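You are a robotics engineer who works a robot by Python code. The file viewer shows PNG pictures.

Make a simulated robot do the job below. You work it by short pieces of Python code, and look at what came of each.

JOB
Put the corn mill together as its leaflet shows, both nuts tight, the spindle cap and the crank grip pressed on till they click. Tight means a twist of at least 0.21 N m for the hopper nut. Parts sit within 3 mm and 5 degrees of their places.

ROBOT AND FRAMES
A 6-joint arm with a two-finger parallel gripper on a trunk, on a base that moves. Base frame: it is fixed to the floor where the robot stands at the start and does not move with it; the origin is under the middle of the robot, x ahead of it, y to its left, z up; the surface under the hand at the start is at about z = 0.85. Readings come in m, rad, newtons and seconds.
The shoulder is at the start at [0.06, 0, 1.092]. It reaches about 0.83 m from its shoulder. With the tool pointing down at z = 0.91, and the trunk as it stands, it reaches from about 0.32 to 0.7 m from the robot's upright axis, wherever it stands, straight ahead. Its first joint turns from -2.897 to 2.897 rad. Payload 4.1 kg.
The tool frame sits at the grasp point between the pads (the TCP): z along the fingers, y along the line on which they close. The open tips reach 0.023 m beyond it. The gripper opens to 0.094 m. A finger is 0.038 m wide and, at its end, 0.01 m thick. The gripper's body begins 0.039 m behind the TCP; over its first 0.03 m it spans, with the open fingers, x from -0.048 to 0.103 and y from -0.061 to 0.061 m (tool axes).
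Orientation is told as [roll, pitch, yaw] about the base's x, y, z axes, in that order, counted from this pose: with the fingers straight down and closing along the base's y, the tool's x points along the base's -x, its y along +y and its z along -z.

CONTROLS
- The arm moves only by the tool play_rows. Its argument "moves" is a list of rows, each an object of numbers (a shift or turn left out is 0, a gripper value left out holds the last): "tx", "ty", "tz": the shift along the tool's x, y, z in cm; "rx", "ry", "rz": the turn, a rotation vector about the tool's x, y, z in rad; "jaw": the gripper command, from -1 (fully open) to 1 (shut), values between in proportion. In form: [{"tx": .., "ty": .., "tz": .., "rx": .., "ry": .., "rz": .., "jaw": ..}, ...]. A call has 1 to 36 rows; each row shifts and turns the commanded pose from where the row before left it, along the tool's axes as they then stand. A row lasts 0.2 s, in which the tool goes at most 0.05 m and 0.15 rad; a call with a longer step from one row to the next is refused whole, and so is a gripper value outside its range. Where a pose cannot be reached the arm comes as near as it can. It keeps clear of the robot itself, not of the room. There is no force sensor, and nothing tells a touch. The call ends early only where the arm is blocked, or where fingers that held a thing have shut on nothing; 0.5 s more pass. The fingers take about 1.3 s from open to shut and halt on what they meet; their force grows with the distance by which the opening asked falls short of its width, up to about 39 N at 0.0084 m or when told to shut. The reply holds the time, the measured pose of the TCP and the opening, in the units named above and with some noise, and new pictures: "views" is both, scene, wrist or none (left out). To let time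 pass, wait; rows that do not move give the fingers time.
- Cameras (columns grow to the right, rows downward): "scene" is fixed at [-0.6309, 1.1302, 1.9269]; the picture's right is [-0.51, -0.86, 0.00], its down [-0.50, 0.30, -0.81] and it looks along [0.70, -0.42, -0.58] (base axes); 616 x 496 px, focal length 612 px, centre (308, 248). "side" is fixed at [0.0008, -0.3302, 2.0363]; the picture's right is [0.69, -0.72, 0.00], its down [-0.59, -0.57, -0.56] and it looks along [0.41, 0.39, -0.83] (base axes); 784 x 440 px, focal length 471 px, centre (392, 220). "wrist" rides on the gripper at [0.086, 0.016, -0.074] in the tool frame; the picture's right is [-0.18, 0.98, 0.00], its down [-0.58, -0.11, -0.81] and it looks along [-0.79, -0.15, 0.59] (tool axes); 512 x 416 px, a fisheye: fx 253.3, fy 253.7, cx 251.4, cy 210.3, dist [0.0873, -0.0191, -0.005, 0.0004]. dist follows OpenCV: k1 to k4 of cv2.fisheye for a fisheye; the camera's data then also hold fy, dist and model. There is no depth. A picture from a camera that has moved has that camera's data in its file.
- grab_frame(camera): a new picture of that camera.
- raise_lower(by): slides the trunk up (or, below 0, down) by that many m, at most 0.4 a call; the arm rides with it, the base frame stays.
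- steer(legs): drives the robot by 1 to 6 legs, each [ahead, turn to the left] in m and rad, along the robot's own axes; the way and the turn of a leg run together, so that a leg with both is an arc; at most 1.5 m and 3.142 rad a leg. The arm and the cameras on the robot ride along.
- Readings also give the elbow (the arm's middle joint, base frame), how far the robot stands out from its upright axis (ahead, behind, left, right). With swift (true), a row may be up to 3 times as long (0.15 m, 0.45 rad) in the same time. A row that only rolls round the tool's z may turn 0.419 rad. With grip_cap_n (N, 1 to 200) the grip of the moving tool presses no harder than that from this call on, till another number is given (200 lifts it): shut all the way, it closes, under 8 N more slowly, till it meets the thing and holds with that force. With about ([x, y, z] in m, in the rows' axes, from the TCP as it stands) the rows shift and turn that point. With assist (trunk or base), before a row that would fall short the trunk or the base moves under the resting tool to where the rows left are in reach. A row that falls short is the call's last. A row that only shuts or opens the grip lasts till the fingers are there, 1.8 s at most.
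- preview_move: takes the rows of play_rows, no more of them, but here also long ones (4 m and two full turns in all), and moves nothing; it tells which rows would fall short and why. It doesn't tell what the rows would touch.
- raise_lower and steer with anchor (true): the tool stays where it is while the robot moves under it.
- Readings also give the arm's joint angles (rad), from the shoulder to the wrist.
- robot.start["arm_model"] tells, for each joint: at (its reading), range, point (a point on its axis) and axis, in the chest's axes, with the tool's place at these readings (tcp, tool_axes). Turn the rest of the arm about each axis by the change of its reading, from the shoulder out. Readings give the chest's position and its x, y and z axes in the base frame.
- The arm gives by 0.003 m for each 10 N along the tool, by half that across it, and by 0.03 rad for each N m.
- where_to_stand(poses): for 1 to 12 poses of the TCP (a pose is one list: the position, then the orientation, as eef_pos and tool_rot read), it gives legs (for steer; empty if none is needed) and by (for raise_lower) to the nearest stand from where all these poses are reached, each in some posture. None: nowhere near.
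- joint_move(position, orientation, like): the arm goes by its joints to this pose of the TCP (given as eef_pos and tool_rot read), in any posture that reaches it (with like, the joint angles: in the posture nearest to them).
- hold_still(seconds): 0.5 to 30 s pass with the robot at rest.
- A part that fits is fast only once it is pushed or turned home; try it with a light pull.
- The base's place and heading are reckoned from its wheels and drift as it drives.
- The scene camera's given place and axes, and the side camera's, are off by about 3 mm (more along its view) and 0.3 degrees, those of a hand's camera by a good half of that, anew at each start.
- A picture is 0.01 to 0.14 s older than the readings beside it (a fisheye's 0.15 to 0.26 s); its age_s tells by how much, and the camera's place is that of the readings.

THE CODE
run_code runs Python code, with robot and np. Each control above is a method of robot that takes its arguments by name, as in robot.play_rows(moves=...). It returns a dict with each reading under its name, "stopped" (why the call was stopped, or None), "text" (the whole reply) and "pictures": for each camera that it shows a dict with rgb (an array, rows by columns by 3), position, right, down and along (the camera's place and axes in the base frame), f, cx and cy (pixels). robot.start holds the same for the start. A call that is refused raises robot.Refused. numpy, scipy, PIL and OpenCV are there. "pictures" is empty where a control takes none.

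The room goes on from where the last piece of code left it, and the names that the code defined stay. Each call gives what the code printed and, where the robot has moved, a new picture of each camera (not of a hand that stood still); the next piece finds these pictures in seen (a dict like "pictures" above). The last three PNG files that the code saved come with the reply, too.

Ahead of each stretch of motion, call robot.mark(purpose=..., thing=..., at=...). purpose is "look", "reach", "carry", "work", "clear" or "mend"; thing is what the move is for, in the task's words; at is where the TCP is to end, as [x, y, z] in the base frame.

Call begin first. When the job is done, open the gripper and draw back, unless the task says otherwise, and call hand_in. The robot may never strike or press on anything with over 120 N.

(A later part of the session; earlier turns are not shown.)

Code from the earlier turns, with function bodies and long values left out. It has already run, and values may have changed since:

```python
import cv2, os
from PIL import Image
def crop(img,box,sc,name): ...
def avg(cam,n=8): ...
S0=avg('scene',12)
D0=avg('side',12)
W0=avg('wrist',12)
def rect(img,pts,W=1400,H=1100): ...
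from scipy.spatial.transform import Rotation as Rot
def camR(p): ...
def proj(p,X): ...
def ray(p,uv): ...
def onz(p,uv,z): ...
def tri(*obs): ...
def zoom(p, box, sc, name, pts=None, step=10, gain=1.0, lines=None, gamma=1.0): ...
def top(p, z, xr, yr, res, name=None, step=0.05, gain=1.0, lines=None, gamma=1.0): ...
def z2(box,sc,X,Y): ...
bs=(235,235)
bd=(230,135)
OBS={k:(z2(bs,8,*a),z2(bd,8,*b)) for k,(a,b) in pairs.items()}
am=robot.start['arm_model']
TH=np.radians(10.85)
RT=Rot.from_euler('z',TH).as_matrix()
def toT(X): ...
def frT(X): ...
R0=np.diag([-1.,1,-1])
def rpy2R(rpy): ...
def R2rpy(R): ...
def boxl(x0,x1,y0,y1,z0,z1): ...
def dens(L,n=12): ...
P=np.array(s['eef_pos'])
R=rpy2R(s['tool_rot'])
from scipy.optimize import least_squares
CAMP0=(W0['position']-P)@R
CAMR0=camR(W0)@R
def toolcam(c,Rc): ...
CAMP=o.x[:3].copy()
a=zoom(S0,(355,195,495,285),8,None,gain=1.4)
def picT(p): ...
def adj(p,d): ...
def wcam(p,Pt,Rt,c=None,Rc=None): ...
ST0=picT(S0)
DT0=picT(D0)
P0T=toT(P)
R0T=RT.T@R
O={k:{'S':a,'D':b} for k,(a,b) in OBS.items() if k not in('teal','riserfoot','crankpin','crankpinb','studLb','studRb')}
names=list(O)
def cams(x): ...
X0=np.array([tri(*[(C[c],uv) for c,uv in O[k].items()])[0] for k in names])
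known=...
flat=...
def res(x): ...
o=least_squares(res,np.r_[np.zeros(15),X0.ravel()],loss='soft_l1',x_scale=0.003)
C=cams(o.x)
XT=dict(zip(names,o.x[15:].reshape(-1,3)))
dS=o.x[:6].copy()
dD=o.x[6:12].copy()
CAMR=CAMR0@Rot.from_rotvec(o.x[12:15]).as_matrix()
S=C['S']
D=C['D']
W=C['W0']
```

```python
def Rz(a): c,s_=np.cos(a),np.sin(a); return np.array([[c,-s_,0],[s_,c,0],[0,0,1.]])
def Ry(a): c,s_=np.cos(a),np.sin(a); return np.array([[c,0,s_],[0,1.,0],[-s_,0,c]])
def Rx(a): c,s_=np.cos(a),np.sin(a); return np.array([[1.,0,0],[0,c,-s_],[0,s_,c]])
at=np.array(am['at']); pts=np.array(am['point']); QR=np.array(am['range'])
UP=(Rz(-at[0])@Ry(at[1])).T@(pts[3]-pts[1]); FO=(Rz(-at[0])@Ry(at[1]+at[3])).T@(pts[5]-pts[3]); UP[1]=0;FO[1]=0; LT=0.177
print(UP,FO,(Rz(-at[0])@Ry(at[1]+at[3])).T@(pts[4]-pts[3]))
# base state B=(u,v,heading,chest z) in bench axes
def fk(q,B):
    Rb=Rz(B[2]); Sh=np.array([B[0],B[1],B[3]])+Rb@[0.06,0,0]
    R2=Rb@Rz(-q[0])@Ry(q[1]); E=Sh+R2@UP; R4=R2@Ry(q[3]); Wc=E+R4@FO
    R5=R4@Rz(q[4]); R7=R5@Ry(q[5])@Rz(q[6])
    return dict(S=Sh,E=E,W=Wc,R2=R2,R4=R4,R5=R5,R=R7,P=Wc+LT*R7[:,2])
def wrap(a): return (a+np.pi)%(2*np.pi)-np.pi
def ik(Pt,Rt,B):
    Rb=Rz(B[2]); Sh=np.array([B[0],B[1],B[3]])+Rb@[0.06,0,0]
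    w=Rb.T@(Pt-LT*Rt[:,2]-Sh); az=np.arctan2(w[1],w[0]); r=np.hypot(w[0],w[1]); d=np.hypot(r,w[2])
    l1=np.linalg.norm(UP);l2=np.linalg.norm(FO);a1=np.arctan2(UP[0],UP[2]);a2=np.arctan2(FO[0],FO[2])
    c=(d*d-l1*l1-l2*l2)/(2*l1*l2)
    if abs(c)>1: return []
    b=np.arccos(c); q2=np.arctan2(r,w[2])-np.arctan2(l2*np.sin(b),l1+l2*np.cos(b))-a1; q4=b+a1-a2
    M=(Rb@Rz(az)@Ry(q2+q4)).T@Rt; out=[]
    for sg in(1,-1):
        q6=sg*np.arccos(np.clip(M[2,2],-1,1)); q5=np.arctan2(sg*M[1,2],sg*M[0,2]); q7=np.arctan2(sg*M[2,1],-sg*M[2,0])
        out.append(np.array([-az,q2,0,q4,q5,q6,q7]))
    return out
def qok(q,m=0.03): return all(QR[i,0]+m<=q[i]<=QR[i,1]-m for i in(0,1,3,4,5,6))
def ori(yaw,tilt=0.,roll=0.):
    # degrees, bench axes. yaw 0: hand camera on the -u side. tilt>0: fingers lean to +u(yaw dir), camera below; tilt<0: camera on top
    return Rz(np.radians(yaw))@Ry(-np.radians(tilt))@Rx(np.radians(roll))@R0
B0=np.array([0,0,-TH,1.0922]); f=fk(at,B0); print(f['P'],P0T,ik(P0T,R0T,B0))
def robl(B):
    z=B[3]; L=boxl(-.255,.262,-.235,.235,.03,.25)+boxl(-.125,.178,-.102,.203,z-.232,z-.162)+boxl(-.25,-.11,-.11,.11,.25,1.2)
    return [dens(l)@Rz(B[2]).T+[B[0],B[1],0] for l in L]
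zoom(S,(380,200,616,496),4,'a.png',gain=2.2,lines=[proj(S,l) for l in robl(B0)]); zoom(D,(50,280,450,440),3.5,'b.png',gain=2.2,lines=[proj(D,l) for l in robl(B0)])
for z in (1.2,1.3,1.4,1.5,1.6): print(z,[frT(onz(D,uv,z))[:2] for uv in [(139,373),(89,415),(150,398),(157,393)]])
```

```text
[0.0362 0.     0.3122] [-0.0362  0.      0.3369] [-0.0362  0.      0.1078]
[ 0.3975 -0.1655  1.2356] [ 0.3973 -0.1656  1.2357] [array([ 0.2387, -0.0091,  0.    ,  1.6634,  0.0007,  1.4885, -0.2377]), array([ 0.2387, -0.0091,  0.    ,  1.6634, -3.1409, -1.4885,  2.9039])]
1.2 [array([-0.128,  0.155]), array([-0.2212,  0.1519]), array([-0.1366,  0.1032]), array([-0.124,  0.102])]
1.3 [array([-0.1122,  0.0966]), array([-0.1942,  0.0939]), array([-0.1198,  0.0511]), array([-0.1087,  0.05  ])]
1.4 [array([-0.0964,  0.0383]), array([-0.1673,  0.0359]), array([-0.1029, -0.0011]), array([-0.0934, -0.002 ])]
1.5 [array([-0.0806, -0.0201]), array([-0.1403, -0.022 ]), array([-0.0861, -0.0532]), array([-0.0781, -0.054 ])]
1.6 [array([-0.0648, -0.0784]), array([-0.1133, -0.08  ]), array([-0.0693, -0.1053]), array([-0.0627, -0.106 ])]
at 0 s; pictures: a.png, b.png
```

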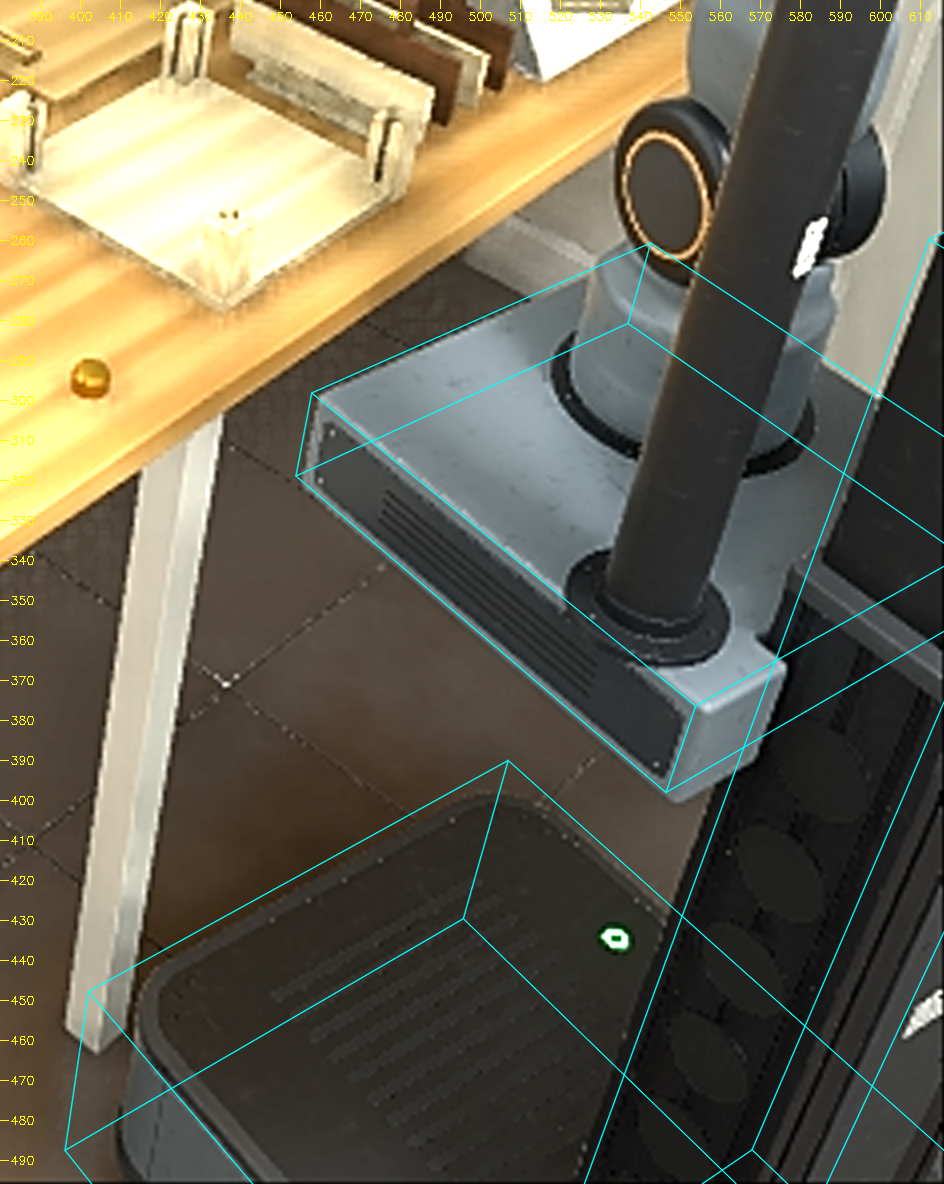

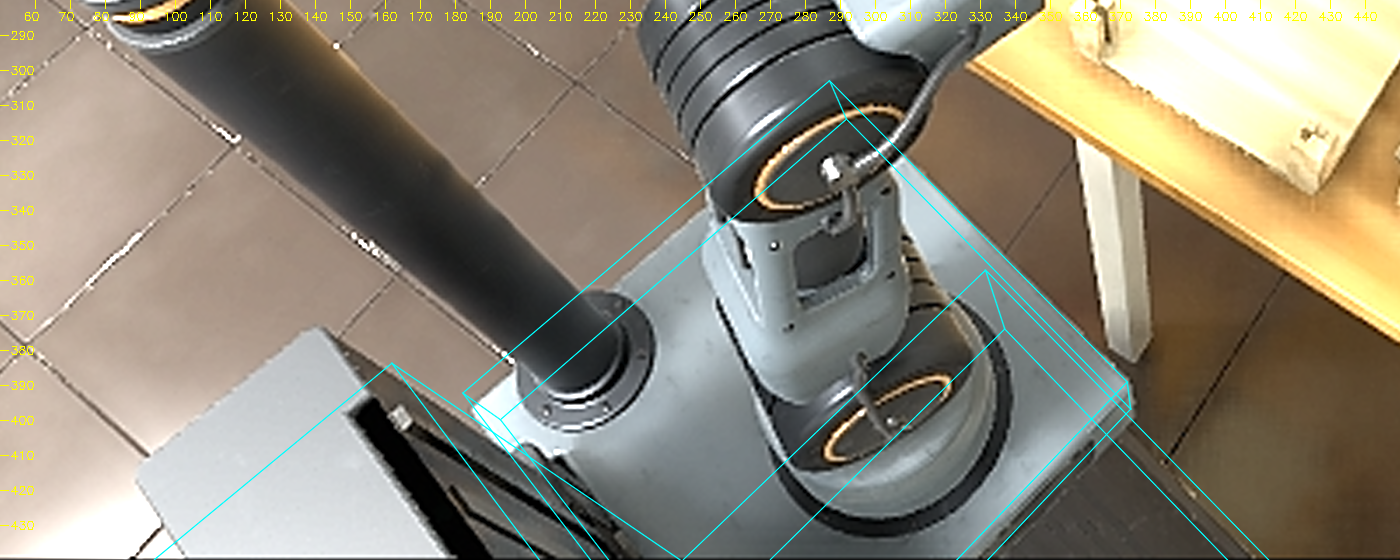

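```python
from scipy.spatial.transform import Slerp
def pbox(x0,x1,y0,y1,z0,z1,h=0.008):
    g=[np.linspace(a,b,max(2,int(np.ceil(abs(b-a)/h))+1)) for a,b in((x0,x1),(y0,y1),(z0,z1))]
    X=np.stack(np.meshgrid(*g,indexing='ij'),-1); m=np.ones(X.shape[:3],bool); m[1:-1,1:-1,1:-1]=False
    return X[m]
def pcyl(r,z0,z1,h=0.008,r1=None):
    out=[]; r1=r if r1 is None else r1
    def ring(rr,z):
        a=np.linspace(0,2*np.pi,max(6,int(2*np.pi*rr/h)+1),endpoint=False); return np.stack([rr*np.cos(a),rr*np.sin(a),np.full(len(a),z)],1)
    n=max(2,int(abs(z1-z0)/h)+2)
    for z,rr in zip(np.linspace(z0,z1,n),np.linspace(r,r1,n)): out.append(ring(rr,z))
    for rr in np.arange(0.001,r,h): out.append(ring(rr,z0))
    for rr in np.arange(0.001,r1,h): out.append(ring(rr,z1))
    return np.vstack(out)
FING=np.vstack([pbox(-.019,.019,0,.010,.003,.023,.004),pbox(-.019,.019,0,.0145,-.05,.003,.004)])
BODY=pbox(-.026,.026,-.05,.05,-.085,-.039,.005); BODYC=pcyl(.048,-.085,-.039,.005); FLAN=pcyl(.042,-.135,-.085)
CAMB=np.vstack([pbox(.07,.108,-.003,.037,-.10,-.06),pbox(.03,.09,-.005,.03,-.11,-.08)])
WRI=pcyl(.048,-.06,.06)[:,[0,2,1]]; FORE=pbox(-.04,.04,-.04,.04,-.29,0,.012); ELB=pcyl(.062,-.07,.07,.015)[:,[0,2,1]]; UPA=pbox(-.045,.06,-.05,.05,0,.3,.02)
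def sbox(c,h,Rm=np.eye(3)):
    c=np.array(c,float);h=np.array(h,float)
    def f(X):
        q=np.abs((X-c)@Rm)-h; return np.linalg.norm(np.maximum(q,0),axis=1)+np.minimum(q.max(1),0)
    return f
def abox(u0,u1,v0,v1,z0,z1): return sbox([(u0+u1)/2,(v0+v1)/2,(z0+z1)/2],[(u1-u0)/2,(v1-v0)/2,(z1-z0)/2])
def scyl(u,v,r,z0,z1,r1=None):
    r1=r if r1 is None else r1; k=(r1-r)/(z1-z0)
    def f(X):
        rr=r+k*(np.clip(X[:,2],z0,z1)-z0)
        q=np.stack([(np.hypot(X[:,0]-u,X[:,1]-v)-rr)/np.where((X[:,2]<z1),np.hypot(1,k),1),np.abs(X[:,2]-(z0+z1)/2)-(z1-z0)/2],1)
        return np.linalg.norm(np.maximum(q,0),axis=1)+np.minimum(q.max(1),0)
    return f
def stent(u0,z0,u1,z1,v0,v1,ub=None):
    b=abox(u0,(u1+.01 if ub is None else ub),v0,v1,z0,z1); n=np.array([-(z1-z0),0,u1-u0]); n/=np.linalg.norm(n)
    if ub is None: return lambda X: np.maximum(b(X),(X-[u0,0,z0])@n)
    m=np.array([z1-z0,0,ub-u1]); m/=np.linalg.norm(m)
    return lambda X: np.maximum(np.maximum(b(X),(X-[u0,0,z0])@n),(X-[u1+.005,0,z1])@m)
def sun(*fs): return lambda X: np.min([f(X) for f in fs],0)
ZT=0.85
ENV={'table':abox(.31,.91,-1.3,1.37,.82,ZT),'wall':abox(.903,1.2,-2,2,0,3),'leg':abox(.355,.405,.035,.083,0,.82),
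'riser':abox(.695,.9,.163,.606,ZT,.96),'cornleaf':stent(.699,.96,.852,1.222,.174,.595),'lunchleaf':stent(.702,ZT,.853,1.112,.824,1.25),'napleaf':stent(.372,ZT,.523,1.114,-.795,-.372,.60),
'caddy':abox(.357,.579,-.162,.06,ZT,.857),'posts':sun(*[abox(u,u+.024,v,v+.024,ZT,.919) for u in(.357,.555) for v in(-.162,.036)]),'rack':abox(.38,.575,-.33,-.2,ZT,.95),
'board':abox(.612,.76,-.49,-.05,ZT,.858),'food':abox(.63,.75,-.48,-.23,ZT,.89),
'mill':sun(abox(.479,.643,.272,.501,ZT,.855),abox(.518,.639,.274,.499,ZT,.916),scyl(.5785,.478,.004,.9,.941),scyl(.5785,.295,.004,.9,.941),abox(.568,.589,.376,.397,.9,.932)),
'nut1':scyl(.4397,.3617,.015,ZT,.866),'nut2':scyl(.3739,.4862,.015,ZT,.866),'cap':scyl(.37,.19,.015,ZT,.872),'tray':abox(.385,.585,.53,.665,ZT,.90),
'hopper':sun(scyl(.453,.815,.035,ZT,.9),scyl(.453,.815,.035,.895,.946,.055)),'lower':scyl(.644,.853,.028,ZT,.867),'upper':scyl(.611,.985,.028,ZT,.865),'teal':abox(.33,.48,.94,1.16,ZT,.90),
'rice':abox(.53,.66,1.08,1.25,ZT,.89),'drawer':abox(.711,.82,.024,.118,ZT,.894),'grip':scyl(.8124,-.3477,.015,ZT,.897),'plant':abox(.67,.84,-.68,-.52,1.1,1.29)}
def robpts(q,B,g,held=None):
    f=fk(q,B); T=lambda X: X@f['R'].T+f['P']
    F=FING+[0,g/2,0]; Rb=Rz(B[2]); o=np.array([B[0],B[1],0])
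    d={'fing':T(np.vstack([F,F*[1,-1,1]])),'body':T(BODY),'bodyC':T(BODYC),'flan':T(FLAN),'cam':T(CAMB),'wrist':WRI@f['R5'].T+f['W'],'fore':FORE@f['R5'].T+f['W'],'elb':ELB@f['R4'].T+f['E'],'upa':UPA@f['R2'].T+f['S']}
    if held is not None: d['held']=T(held)
    return d
def selfenv(B):
    Rb=Rz(B[2]); o=np.array([B[0],B[1],0])
    return {'column':sbox(o+Rb@[-.17,0,.75],[.06,.13,.55],Rb),'plat':sbox(o+Rb@[.027,.05,B[3]-.197],[.152,.153,.035],Rb)}
def clear(q,B,g,held=None,skip=(),lim=0.03):
    out={}; E={**ENV,**selfenv(B)}
    for a,X in robpts(q,B,g,held).items():
        c=X.mean(0,keepdims=True); rad=np.linalg.norm(X-c,axis=1).max()
        for b,f in E.items():
            if b in skip or f(c)[0]>rad+lim: continue
            d=f(X).min()
            if d<lim: out[(a,b)]=d
    return out
def check(poses,B,q0,g,held=None,skip=(),lim=0.03,show=True):
    worst={};q=np.array(q0);Q=[];ok=True;mx=0
    for i,(Pt,Rt) in enumerate(poses):
        sol=ik(Pt,Rt,B)
        if not sol: print('unreachable at',i,Pt); ok=False; continue
        qn=min(sol,key=lambda a:np.abs(wrap(a-q)).sum()); qn=q+wrap(qn-q); mx=max(mx,np.abs(qn-q).max()); q=qn; Q.append(q)
        if not qok(q): ok=False; print('limit at',i,q)
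        for k,d in clear(q,B,g[i] if np.ndim(g) else g,held,skip,lim).items():
            if k not in worst or d<worst[k][0]: worst[k]=(round(float(d),4),i)
    if show: print('n',len(poses),'qend',np.round(q,2),'max dq',round(mx,2),'min|q6|',round(min(abs(a[5]) for a in Q),2),'min q4',round(min(a[3] for a in Q),2)); print(sorted(worst.items(),key=lambda a:a[1][0]))
    return ok,q,worst
def plan(wps,v=0.2,w=0.6,acc=0.5,blend=0.04,vend=None):
    # wps: [(P,R),...] or (P,R,speed of the leg that ends there); corners rounded, smooth speed
    Ps=[np.array(a[0],float) for a in wps];Rs=Rot.from_matrix([a[1] for a in wps]); k=v/w
    L=np.array([max(np.linalg.norm(Ps[i+1]-Ps[i]),k*(Rs[i].inv()*Rs[i+1]).magnitude(),1e-5) for i in range(len(Ps)-1)]); Sx=np.r_[0,np.cumsum(L)]
    sl=Slerp(Sx,Rs); lin=lambda t:(np.array([np.interp(t,Sx,[p[j] for p in Ps]) for j in range(3)]),sl(np.clip(t,0,Sx[-1])))
    bl=np.broadcast_to(blend,max(len(Ps)-2,1))
    def at_(t):
        for i in range(1,len(Ps)-1):
            b=min(bl[i-1],L[i-1]/(2 if i>1 else 1.2),L[i]/(2 if i<len(Ps)-2 else 1.2))
            if abs(t-Sx[i])<b:
                a=(t-Sx[i]+b)/(2*b); p0,r0=lin(Sx[i]-b+a*b); p1,r1=lin(Sx[i]+a*b)
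                return p0*(1-a)+p1*a,(r0*Rot.from_rotvec(a*(r0.inv()*r1).as_rotvec())).as_matrix()
        p,r=lin(t); return p,r.as_matrix()
    ss=np.linspace(0,Sx[-1],600); ds=ss[1]; vl=np.array([(wps[min(np.searchsorted(Sx,t,'right'),len(wps)-1)]+(v,))[2] for t in ss]); vl[0]=vl[-1]=0
    for i in range(1,600): vl[i]=min(vl[i],np.sqrt(vl[i-1]**2+2*acc*ds))
    for i in range(598,-1,-1): vl[i]=min(vl[i],np.sqrt(vl[i+1]**2+2*acc*ds))
    tt=np.r_[0,np.cumsum(2*ds/(vl[1:]+vl[:-1]))]; n=max(1,int(np.ceil(tt[-1]/0.2)))
    return [at_(t) for t in np.interp(np.linspace(0,tt[-1],n+1),tt,ss)]
def jawof(g): return float(np.clip(1-2*g/0.094,-1,1))
def rows(poses,g=None):
    out=[]
    for i in range(1,len(poses)):
        (p0,r0),(p1,r1)=poses[i-1],poses[i]; t=r0.T@(p1-p0)*100; rv=Rot.from_matrix(r0.T@r1).as_rotvec()
        d=dict(zip(('tx','ty','tz','rx','ry','rz'),[round(float(a),5) for a in np.r_[t,rv]]))
        if g is not None: d['jaw']=round(jawof(g[i] if np.ndim(g) else g),4)
        out.append(d)
    return out
class St: pass
st=St(); st.off=np.zeros(3); st.yaw=0.; LOG=[]
def upd(r):
    Ro=Rz(st.yaw)@RT.T
    st.r=r; st.P=Ro@np.array(r['eef_pos'])+st.off; st.R=Ro@rpy2R(r['tool_rot']); st.q=np.array(r['joint angles']); st.g=r['grip_width']
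    c=Ro@np.array(r['chest position'])+st.off; st.B=np.array([c[0],c[1],r['robot x, y, heading'][2]-TH+st.yaw,c[2]]); LOG.append({k:v for k,v in r.items() if k!='pictures'})
def ytr(Rm):
    a=Rot.from_matrix(Rm@R0).as_euler('ZYX',degrees=True); return np.round([a[0],-a[1],a[2]],2)
def show():
    print('t',st.r['time_s'],'stopped',st.r['stopped'],'P',st.P,'ytr',ytr(st.R),'g',st.g,'q',st.q,'B',st.B)
    print('  meas-cmd mm',np.round((st.P-st.cP)*1000,1),'mrad',np.round(Rot.from_matrix(st.R@st.cR.T).as_rotvec()*1000,1))
def run(poses,g=None,**kw):
    rw=rows(poses,g)
    for i in range(0,len(rw),36):
        r=robot.play_rows(moves=rw[i:i+36],**kw); upd(r); st.cP,st.cR=poses[min(i+36,len(rw))]
        if r['stopped']: print(r['text']); break
    show(); return r
def mark(purpose,thing,Pt): robot.mark(purpose=purpose,thing=thing,at=[round(float(a),4) for a in RT@Rz(-st.yaw)@(np.array(Pt)-st.off)])
upd(robot.start); st.cP,st.cR=st.P.copy(),st.R.copy()
ps=plan([(st.cP,st.cR),([.665,.071,.975],ori(-1,8)),([.687,.071,.882],ori(-1,8))])
check(ps,st.B,st.q,0.045)
print(robot.preview_move(moves=rows(ps))['text'])
```

```text
n 17 qend [-0.33  1.14  0.    0.95 -0.03  0.92  0.17] max dq 0.12 min|q6| 0.92 min q4 0.95
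[(('fing', 'drawer'), (0.0014, 16)), (('fing', 'table'), (0.0066, 16)), (('cam', 'posts'), (0.0124, 16))]
every row is in reach
at 0 s; pictures: scene, wrist, side
```

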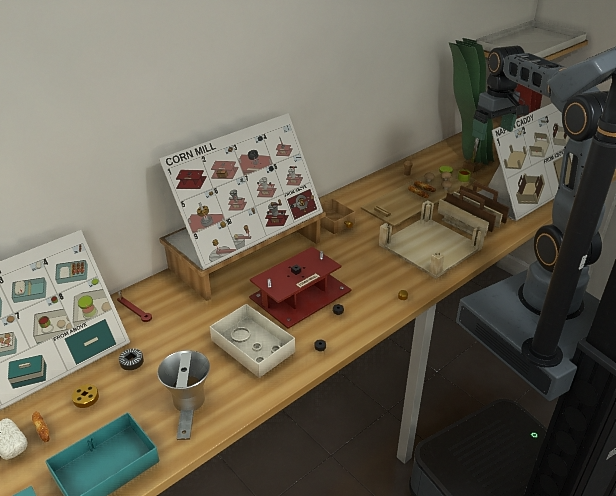

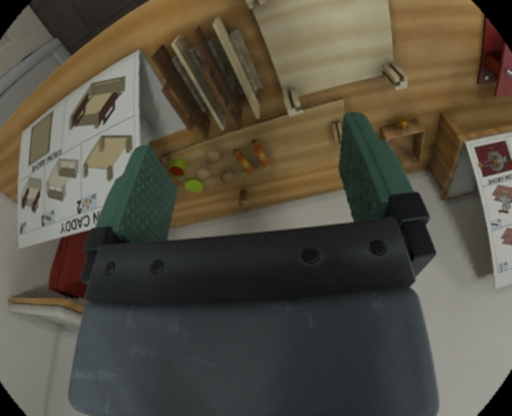

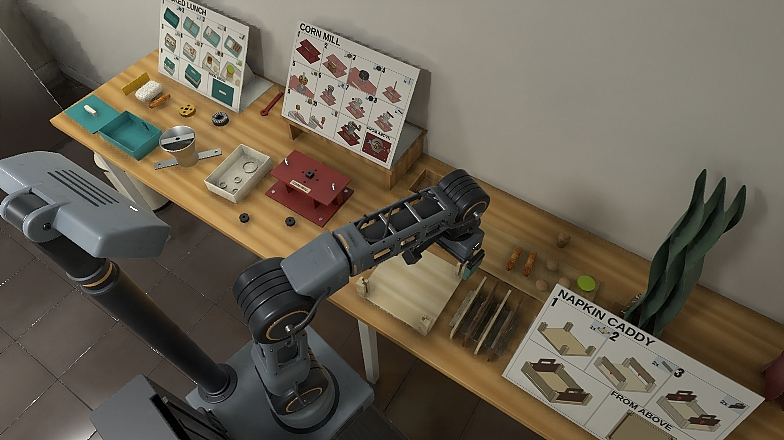

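```python
PICS={}
def snap(name,n=6):
    w=wcam(avg('wrist',n),st.P.copy(),st.R.copy()); w.update(cP=st.cP.copy(),cR=st.cR.copy(),g=st.g,q=st.q.copy(),B=st.B.copy(),off=st.off.copy(),yaw=st.yaw); PICS[name]=w; return w
def fixed(n=6):
    return adj(picT(avg('scene',n)),dS),adj(picT(avg('side',n)),dD)
def go(wps,g=None,held=None,skip=(),dry=False,minc=0.002,kw={},**pk):
    ps=plan([(st.cP,st.cR)]+[tuple([np.array(a[0],float)]+list(a[1:])) for a in wps],**pk)
    gs=None
    if g is not None:
        gs=np.interp(np.linspace(0,1,len(ps)),*g) if isinstance(g,tuple) else np.linspace(st.g,g,len(ps))
    ok,q,worst=check(ps,st.B,st.q,st.g if gs is None else gs,held,skip)
    if dry: return ps
    assert ok and all(d[0]>=minc for d in worst.values()),'check failed'
    return run(ps,gs,**kw)
mark('reach','drawer',[.687,.071,.882])
go([([.672,.071,.965],ori(-1,7))],g=0.07)
W1=snap('W1'); zoom(W1,(0,0,512,300),3,'a.png',gain=1.5,step=20)
```

```text
n 15 qend [-0.33  0.95  0.    1.04 -0.02  1.03  0.17] max dq 0.12 min|q6| 1.01 min q4 1.04
[]
t 3.6 stopped None P [0.6723 0.0713 0.9648] ytr [-1.11  7.1  -0.34] g 0.069 q [-0.33   0.949  0.     1.04  -0.028  1.031  0.173] B [-0.0005  0.0004 -0.1904  1.0932]
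  meas-cmd mm [ 0.3  0.3 -0.2] mrad [-6.  -1.7 -2.7]
at 4 s; pictures: scene, wrist, side, a.png
```

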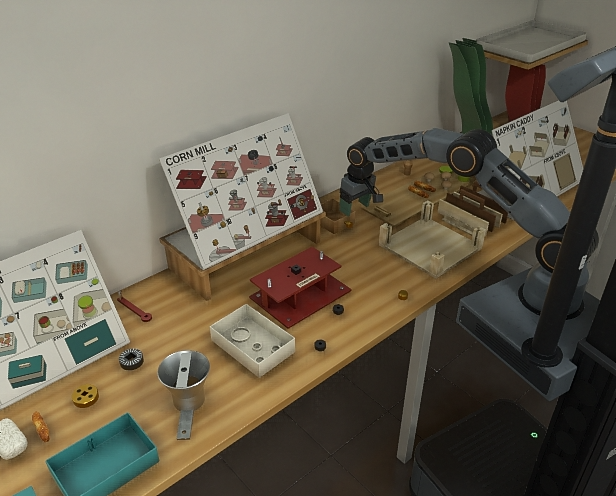

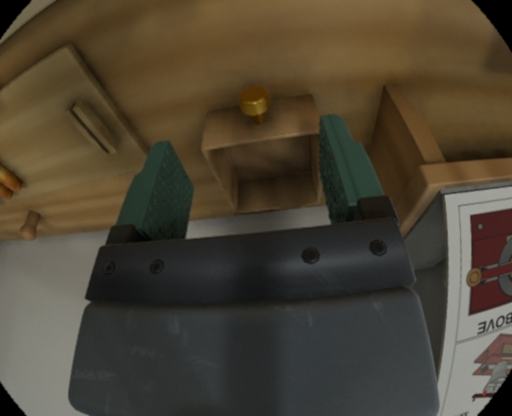

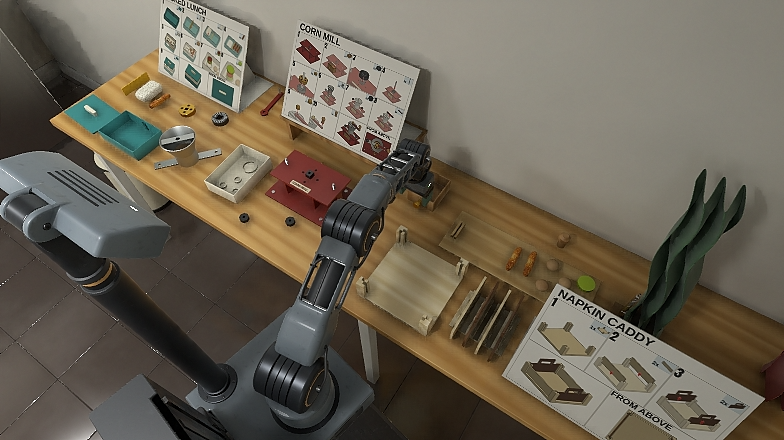

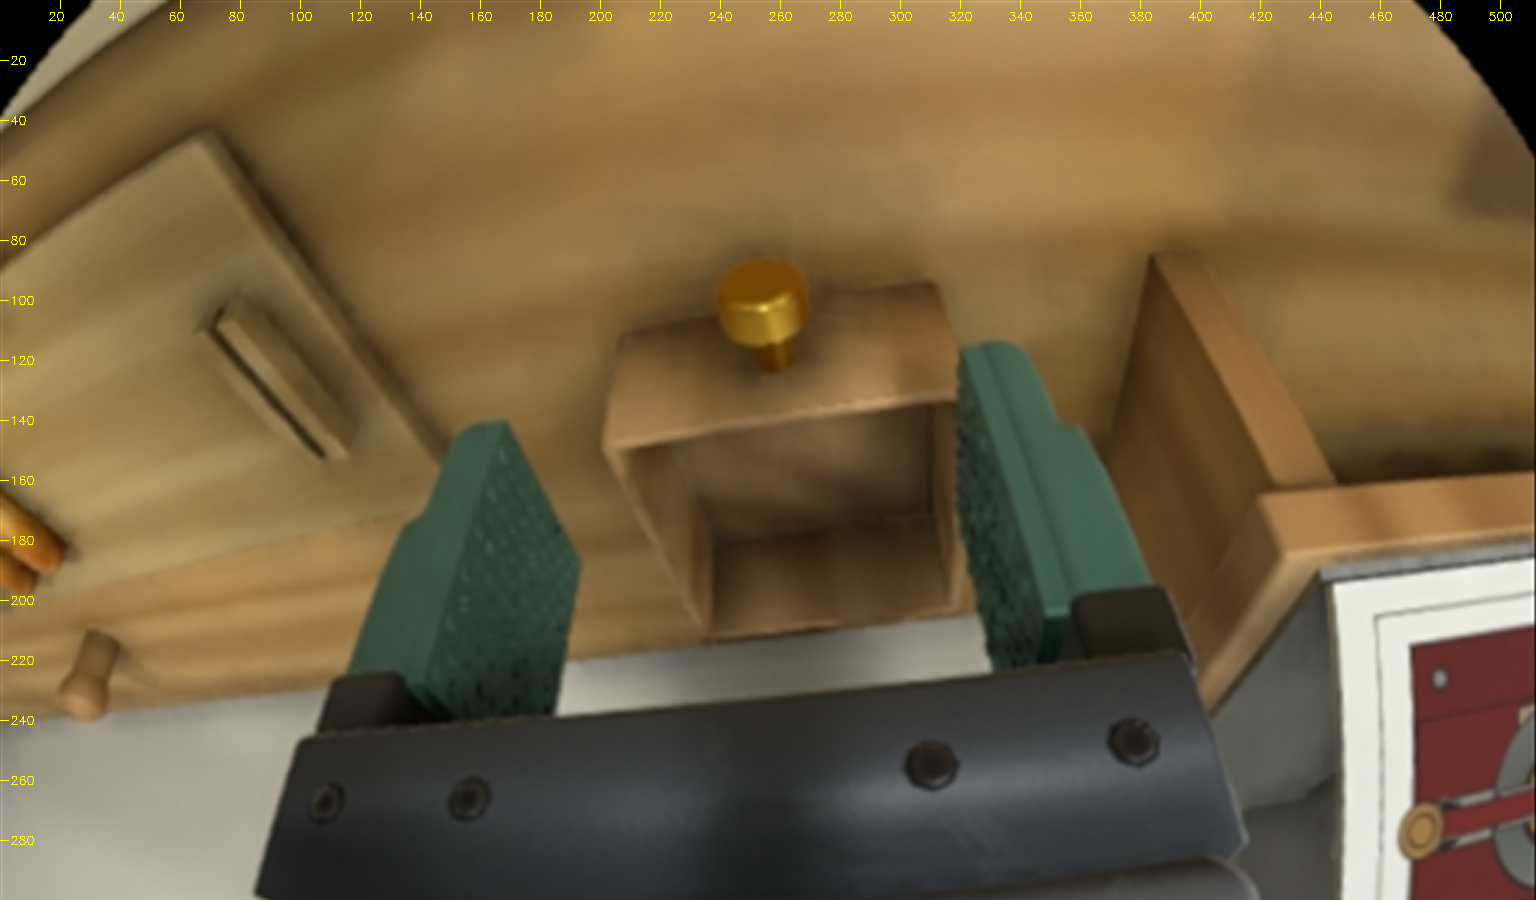

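```python
from scipy.ndimage import map_coordinates, gaussian_filter
S1,D1=fixed(10)
def seg(a,b,n=12,m=0.08): return np.linspace(0+m,1-m,n)[:,None]*(np.array(b,float)-a)+a
def circ(c,r,a0=0,a1=360,n=40,Rm=np.eye(3)):
    a=np.radians(np.linspace(a0,a1,n)); return np.array(c)+np.stack([r*np.cos(a),r*np.sin(a),0*a],1)@Rm.T
def sil(p,c0,c1,r,r1=None,n=8,m=0.1):
    c0=np.array(c0,float);c1=np.array(c1,float);ax=(c1-c0)/np.linalg.norm(c1-c0); r1=r if r1 is None else r1
    d=p['position']-c0; h=d@ax; d-=ax*h; L=np.linalg.norm(d); d/=L; e=np.cross(ax,d); ca=np.clip((r+(r1-r)*h/np.linalg.norm(c1-c0))/L,-1,1); sa=np.sqrt(1-ca*ca)
    return [seg(c0+r*(ca*d+sg*sa*e),c1+r1*(ca*d+sg*sa*e),n,m) for sg in(1,-1)]
def arc(p,c,r,half=75,far=False,n=20,Rm=np.eye(3)):
    d=(p['position']-c)@Rm; a=np.degrees(np.arctan2(d[1],d[0]))+(180 if far else 0); return circ(c,r,a-half,a+half,n,Rm)
def gmask(p):
    if 'mask' not in p:
        m=np.zeros(p['rgb'].shape[:2],np.uint8)
        if p.get('model')=='fisheye':
            tc=toolcam(CAMP,CAMR); F=FING*[.95,1,1]+[0,p.get('g',.094)/2,0]
            for X in (F,F*[1,-1,1]): cv2.fillConvexPoly(m,cv2.convexHull(np.round(proj(tc,X)).astype(np.int32)),1)
            cv2.fillPoly(m,[np.int32([(98,246),(395,216),(416,280),(442,416),(66,416),(84,297)])],1); m=cv2.dilate(m,np.ones((5,5)))
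        p['mask']=m
    return p['mask']
def edges(p,X,rng,pol=0,thr=2.0):
    uv=proj(p,X); t=np.gradient(uv,axis=0); t/=np.linalg.norm(t,axis=1,keepdims=True)+1e-12; n=np.stack([-t[:,1],t[:,0]],1)
    o=np.arange(-rng-.5,rng+.51,.125); Q=uv[:,None]+o[None,:,None]*n[:,None]
    pr=cv2.remap(p['fl'].astype(np.float32),Q[...,0].astype(np.float32),Q[...,1].astype(np.float32),cv2.INTER_CUBIC)
    dv=pr[:,8:]-pr[:,:-8]; gr=np.linalg.norm(dv,axis=2); oo=o[4:-4]
    if pol: gr=gr*(np.sign(dv.sum(2))==pol)
    gr=gaussian_filter(gr,(0,3),mode='nearest'); loc=(gr[:,1:-1]>=gr[:,2:])&(gr[:,1:-1]>=gr[:,:-2]); sc=gr[:,1:-1]*loc*np.exp(-.5*(oo[1:-1]/rng)**2); j=sc.argmax(1)+1; gm=gr[np.arange(len(j)),j]*(sc.max(1)>0)
    e=uv+oo[j][:,None]*n; H,Wd=p['rgb'].shape[:2]; ins=(uv[:,0]>2)&(uv[:,0]<Wd-3)&(uv[:,1]>2)&(uv[:,1]<H-3)
    ii=np.clip(np.round(uv).astype(int),0,[Wd-1,H-1]); w=ins*(gm>thr)*(gmask(p)[ii[:,1],ii[:,0]]==0)*np.minimum(1,gm/8)
    return e,n,w
def efit(model,x0,sig,rngs=(4,3,2,1.5,1.5),extra=None,quiet=False):
    x0=np.array(x0,float);sig=np.array(sig,float);y=np.zeros(len(x0))
    for rng in rngs:
        E=[edges(c[0],c[1],rng if c[0].get('model') else min(rng,1.5),*c[2:]) for c in model(x0+y*sig)]
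        def f(y):
            x=x0+y*sig
            return np.concatenate([((proj(c[0],c[1])-e)*n).sum(1)*w/0.5 for c,(e,n,w) in zip(model(x),E)]+[y]+([np.ravel(extra(x))] if extra else []))
        o=least_squares(f,y,loss='soft_l1',diff_step=None); y=o.x
    ww=np.concatenate([e[2] for e in E]); rr=o.fun[:len(ww)][ww>0]*.5/ww[ww>0]
    sd=np.sqrt(np.diag(np.linalg.pinv(o.jac.T@o.jac)))*sig
    if not quiet: print('fit',np.round(x0+y*sig,5).tolist(),'\n  sd',np.round(sd,5).tolist(),'n',len(rr),'med px %.2f'%np.median(np.abs(rr)))
    return x0+y*sig
def overlay(curves,name,size=700,pad=12,gain=1.5,cols=2,gamma=1.0,raw=False):
    cams_=[]
    for c in curves:
        if not any(c[0] is a for a in cams_): cams_.append(c[0])
    ims=[]
    for p in cams_:
        L=[proj(p,c[1]) for c in curves if c[0] is p]; A=np.vstack(L); c=(A.min(0)+A.max(0))/2; h=int((A.max(0)-A.min(0)).max()/2+pad)
        x0,y0=int(c[0]-h),int(c[1]-h)
        for l in ([None,L] if raw else [L]):
            im=zoom(p,(x0,y0,x0+2*h,y0+2*h),size/(2*h),None,gain=gain,gamma=gamma,lines=l,step=10 if h<70 else 20); ims.append(cv2.resize(im,(size,size)))
    cols=min(cols,len(ims))
    while len(ims)%cols: ims.append(ims[0]*0)
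    Image.fromarray(np.vstack([np.hstack(ims[i:i+cols]) for i in range(0,len(ims),cols)])).save(name)
RU=np.array([[0,0,1.],[1,0,0],[0,1,0]])
def mdraw(x):
    u,v,z,yaw,w,d,h,kr,k0,k1,kz,t=x; T=lambda X:np.asarray(X,float)@Rz(yaw).T+[u,v,z]; w=w/2; c=[]
    for p in (W1,W,S):
        c+=[(p,seg(T((t,-w,h)),T((t,w,h)))),(p,seg(T((0,-w,0)),T((0,-w*.4,0)),5)),(p,seg(T((0,w*.4,0)),T((0,w,0)),5))]
    p=W1
    c+=[(p,seg(T((0,-w,0)),T((0,-w,h)))),(p,seg(T((0,w,0)),T((0,w,h*.6)))),(p,seg(T((d,-w,h)),T((d,w,h)))),(p,seg(T((0,-w,h)),T((d,-w,h)))),(W,seg(T((0,w-t,h)),T((d,w-t,h)))),(S,seg(T((0,-w+t,h)),T((d,-w+t,h)))),(S,seg(T((0,w,0)),T((d*.5,w,0)))),(D,seg(T((0,w-t,h)),T((d,w-t,h))))]
    c+=[(p,T(circ((-k0,0,kz),kr,185,355,20,RU))),(p,T(circ((-k1,0,kz),kr,10,60,8,RU))),(p,T(circ((-k1,0,kz),kr,110,170,8,RU)))]+[(p,l) for l in sil(p,T((-k0,0,kz)),T((-k1,0,kz)),kr,n=4,m=.25)]
    for p in(S,W): c+=[(p,T(arc(p,np.array((-k0,0,kz)),kr,80,False,12,RU)*0+circ((-k0,0,kz),kr,*((150,300) if p is S else (200,360)),12,RU)))]
    return c
xd=efit(mdraw,[.711,.071,.85,-.01,.093,.105,.044,.011,.027,.016,.023,.003],[.004,.004,.002,.03,.004,.01,.003,.002,.004,.004,.003,.001],rngs=(6,4,3,2,1.5))
overlay(mdraw(xd),'a.png')
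zoom(S1,(435,25,525,185),7,'b.png',gain=2.0)
zoom(W1,(430,180,512,416),5,'c.png',gain=1.3)
```

```text
fit [0.71254, 0.07218, 0.84898, 0.0034, 0.09153, 0.11037, 0.04384, 0.01061, 0.02464, 0.01525, 0.02576, 0.00366] 
  sd [0.00045, 0.00011, 0.00057, 0.003, 0.00035, 0.00113, 0.00039, 0.00015, 0.00078, 0.00084, 0.00106, 0.00027] n 218 med px 0.31
at 4 s; pictures: a.png, b.png, c.png
```

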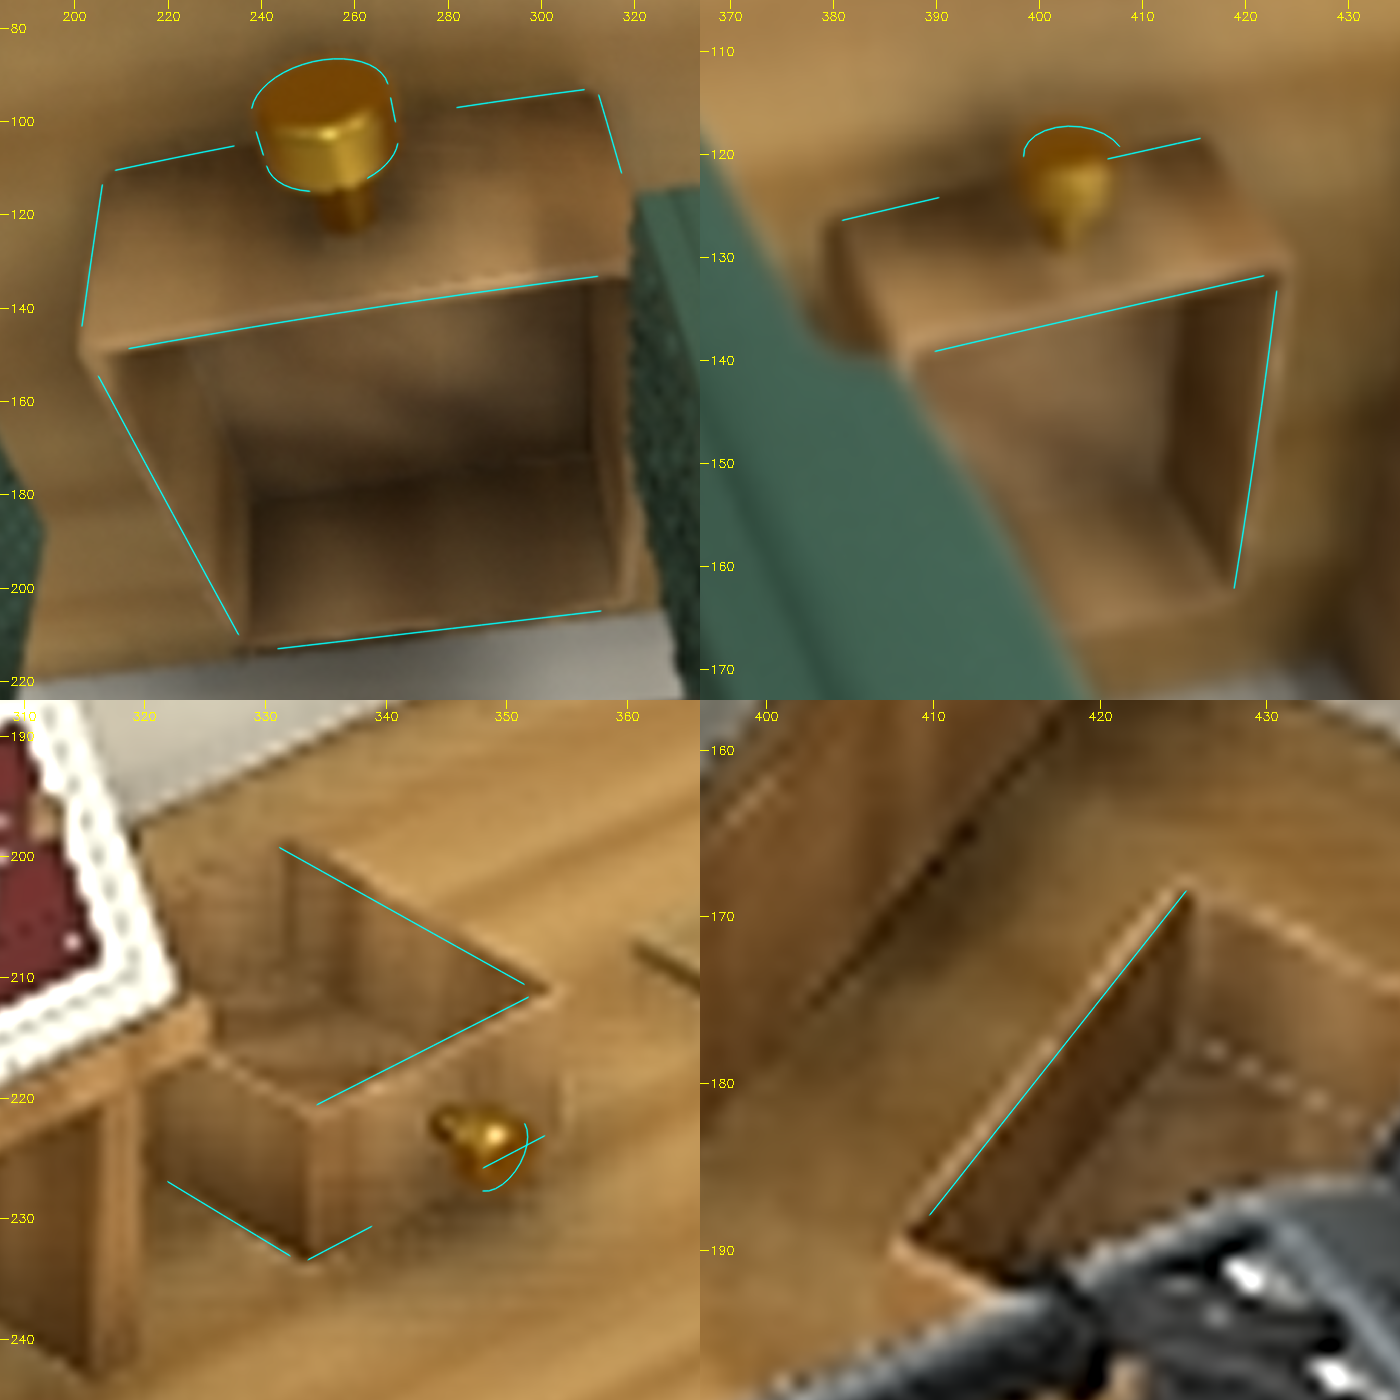

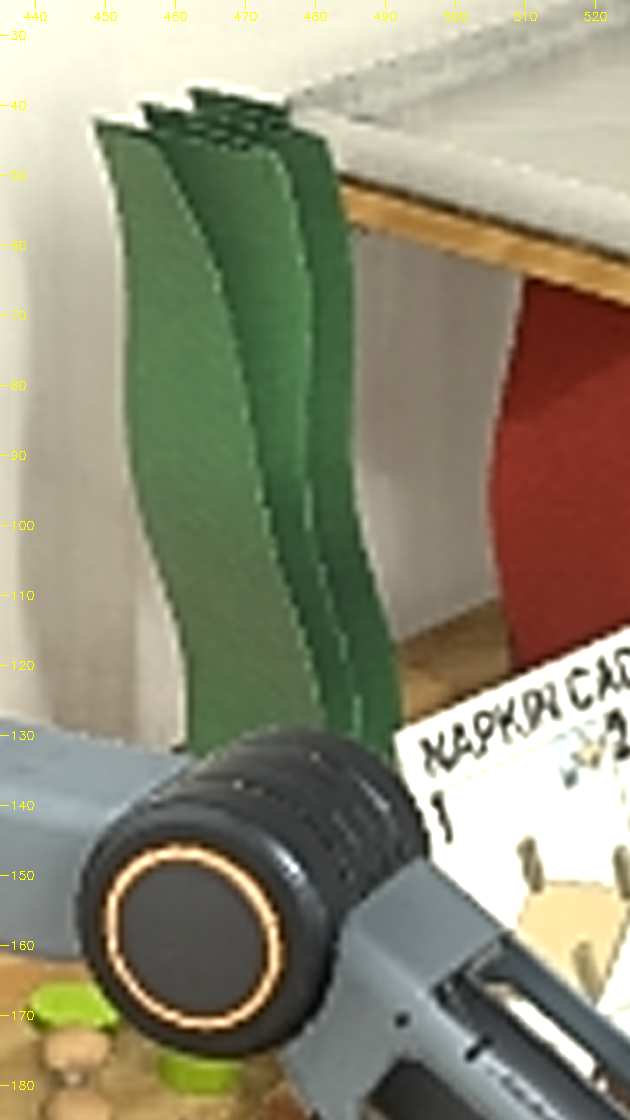

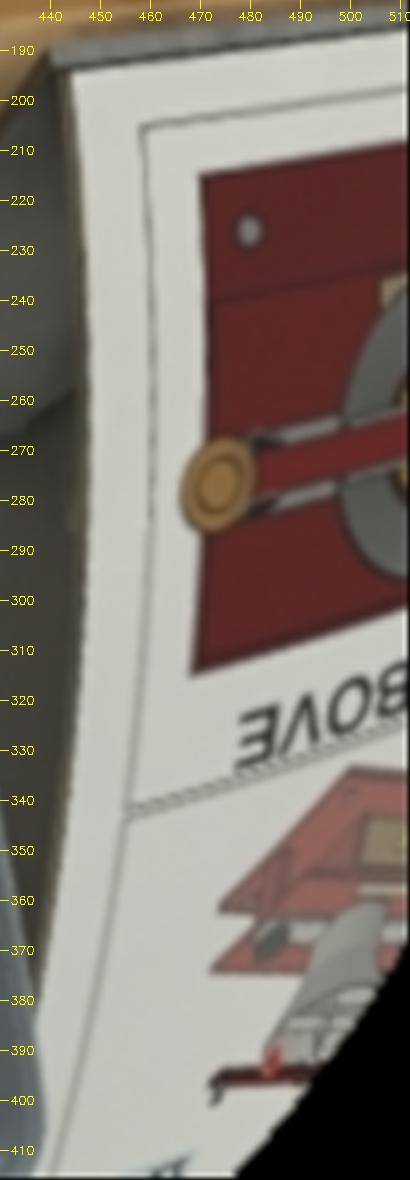

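```python
ENV['drawer']=abox(.7125,.823,.0265,.118,ZT,.893)
def grip(g=0,cap=None):
    kw={} if cap is None else {'grip_cap_n':cap}
    r=robot.play_rows(moves=[{'jaw':jawof(g)}],**kw); upd(r); show(); return r
go([([.686,.0722,.925],ori(0.2,6)),([.6895,.0722,.888],ori(0.2,6),.08)],g=0.036,minc=0.001,v=.15)
grip(0)
W2=snap('W2'); zoom(W2,(130,60,380,260),5,'a.png',gain=1.8,step=20,lines=[proj(W2,c[1]) for c in mdraw(xd) if c[0] is W1])
```

```text
n 7 qend [-0.33  1.16  0.    0.87 -0.02  1.    0.14] max dq 0.06 min|q6| 1.0 min q4 0.87
[(('fing', 'drawer'), (0.0016, 6)), (('fing', 'table'), (0.0131, 6)), (('cam', 'posts'), (0.0195, 6))]
t 5.3 stopped None P [0.6901 0.0727 0.8868] ytr [ 0.15  5.9  -0.17] g 0.0359 q [-0.326  1.164  0.     0.876 -0.021  1.002  0.145] B [-0.0006  0.0004 -0.1904  1.0932]
  meas-cmd mm [ 0.6  0.5 -1.2] mrad [-3.   1.7 -1.2]
t 6.2 stopped None P [0.6903 0.0729 0.8867] ytr [ 0.15  5.9  -0.17] g 0.0203 q [-0.326  1.162  0.     0.876 -0.021  1.     0.145] B [-0.0005  0.0004 -0.1904  1.0932]
  meas-cmd mm [ 0.8  0.7 -1.3] mrad [-3.   1.7 -1.2]
at 6 s; pictures: scene, wrist, side, a.png
```

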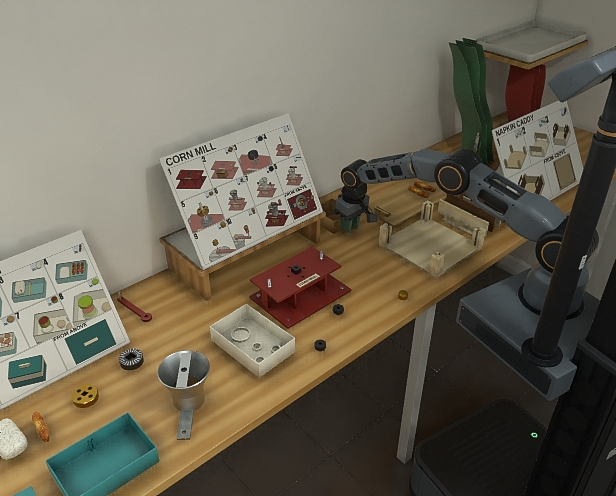

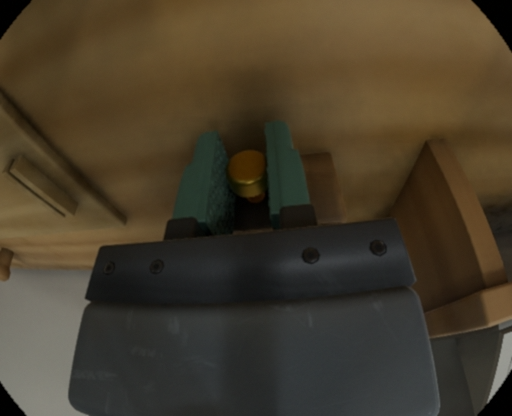

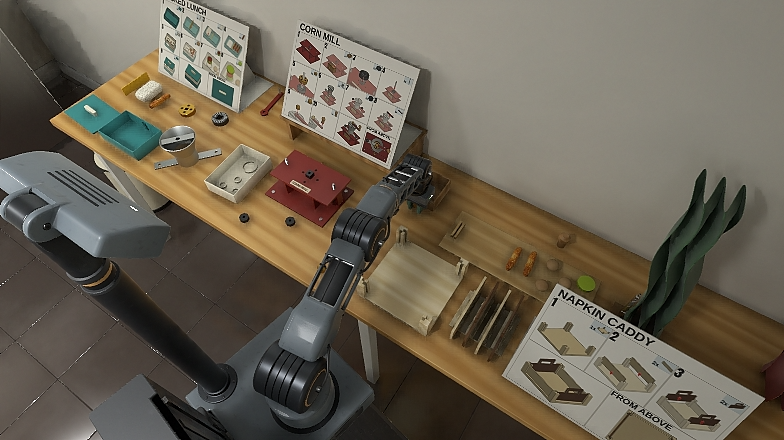

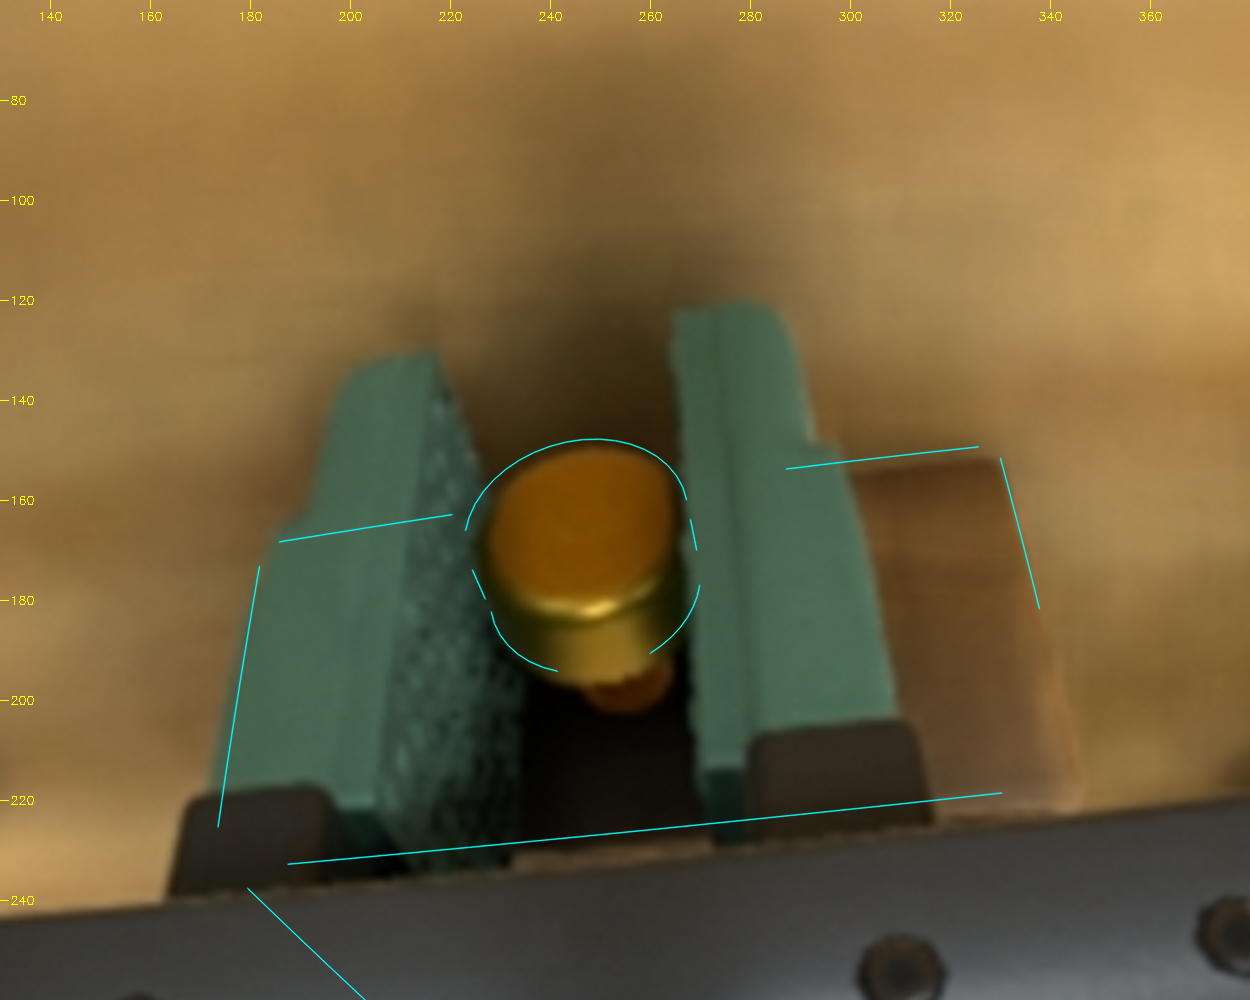

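```python
def toTool(X): return (np.asarray(X)-st.P)@st.R
DR_P=toTool([.7135,.0728,.849]); DR_R=st.R.T@Rz(0.003)
HELD=pbox(0,.11,-.046,.046,0,.044,.004)@DR_R.T+DR_P
del ENV['drawer']
mark('carry','drawer',[.498,.387,.893])
wp=[([.675,.070,.985],ori(0,6)),([.53,.11,1.015],ori(0,5)),([.40,.33,1.005],ori(0,2))]
go(wp,held=HELD,skip=('table',),blend=.06)
W3=snap('W3'); S3,D3=fixed(8)
zoom(W3,(0,0,512,416),2.5,'a.png',gain=1.5,step=20)
```

```text
n 16 qend [-0.98  0.51  0.    1.68 -0.03  0.93  0.81] max dq 0.18 min|q6| 0.87 min q4 0.87
[(('held', 'riser'), (0.0177, 7)), (('cam', 'posts'), (0.0195, 0)), (('held', 'mill'), (0.0229, 12)), (('held', 'cornleaf'), (0.0244, 7))]
time_s: 7.6
eef_pos: [0.583, 0.2017, 0.9982]
tool_rot: [-0.004, -0.106, 0.192]
grip_width: 0.0
joint angles: [-0.377, 0.707, 0.0, 1.374, -0.03, 0.958, 0.201]
elbow: [0.274, 0.0817, 1.3042]
joints allow a turn about the tool's z of: [2.793, -3.142]
trunk travel left (down, up): [-0.522, 0.068]
robot x, y, heading: [0.0003, 0.0032, -0.001]
stands out: [0.627, 0.255, 0.291, 0.268]
chest position: [-0.001, 0.0002, 1.0932]
chest axes: [[1.0, 0.0001, 0.0004], [-0.0001, 1.0, 0.0], [-0.0004, 0.0, 1.0]]
stopped in row 6: the held thing left the tool; the commanded pose is now the measured one
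t 7.6 stopped stopped in row 6: the held thing left the tool; the commanded pose is now the measured one P [0.6105 0.0884 0.9982] ytr [ 0.15  6.07 -0.23] g 0.0 q [-0.377  0.707  0.     1.374 -0.03   0.958  0.201] B [-0.0009  0.0004 -0.1904  1.0932]
  meas-cmd mm [ 210.5 -241.6   -6.8] mrad [ -3.9 -71.1   2.3]
at 8 s; pictures: scene, wrist, side, a.png
```

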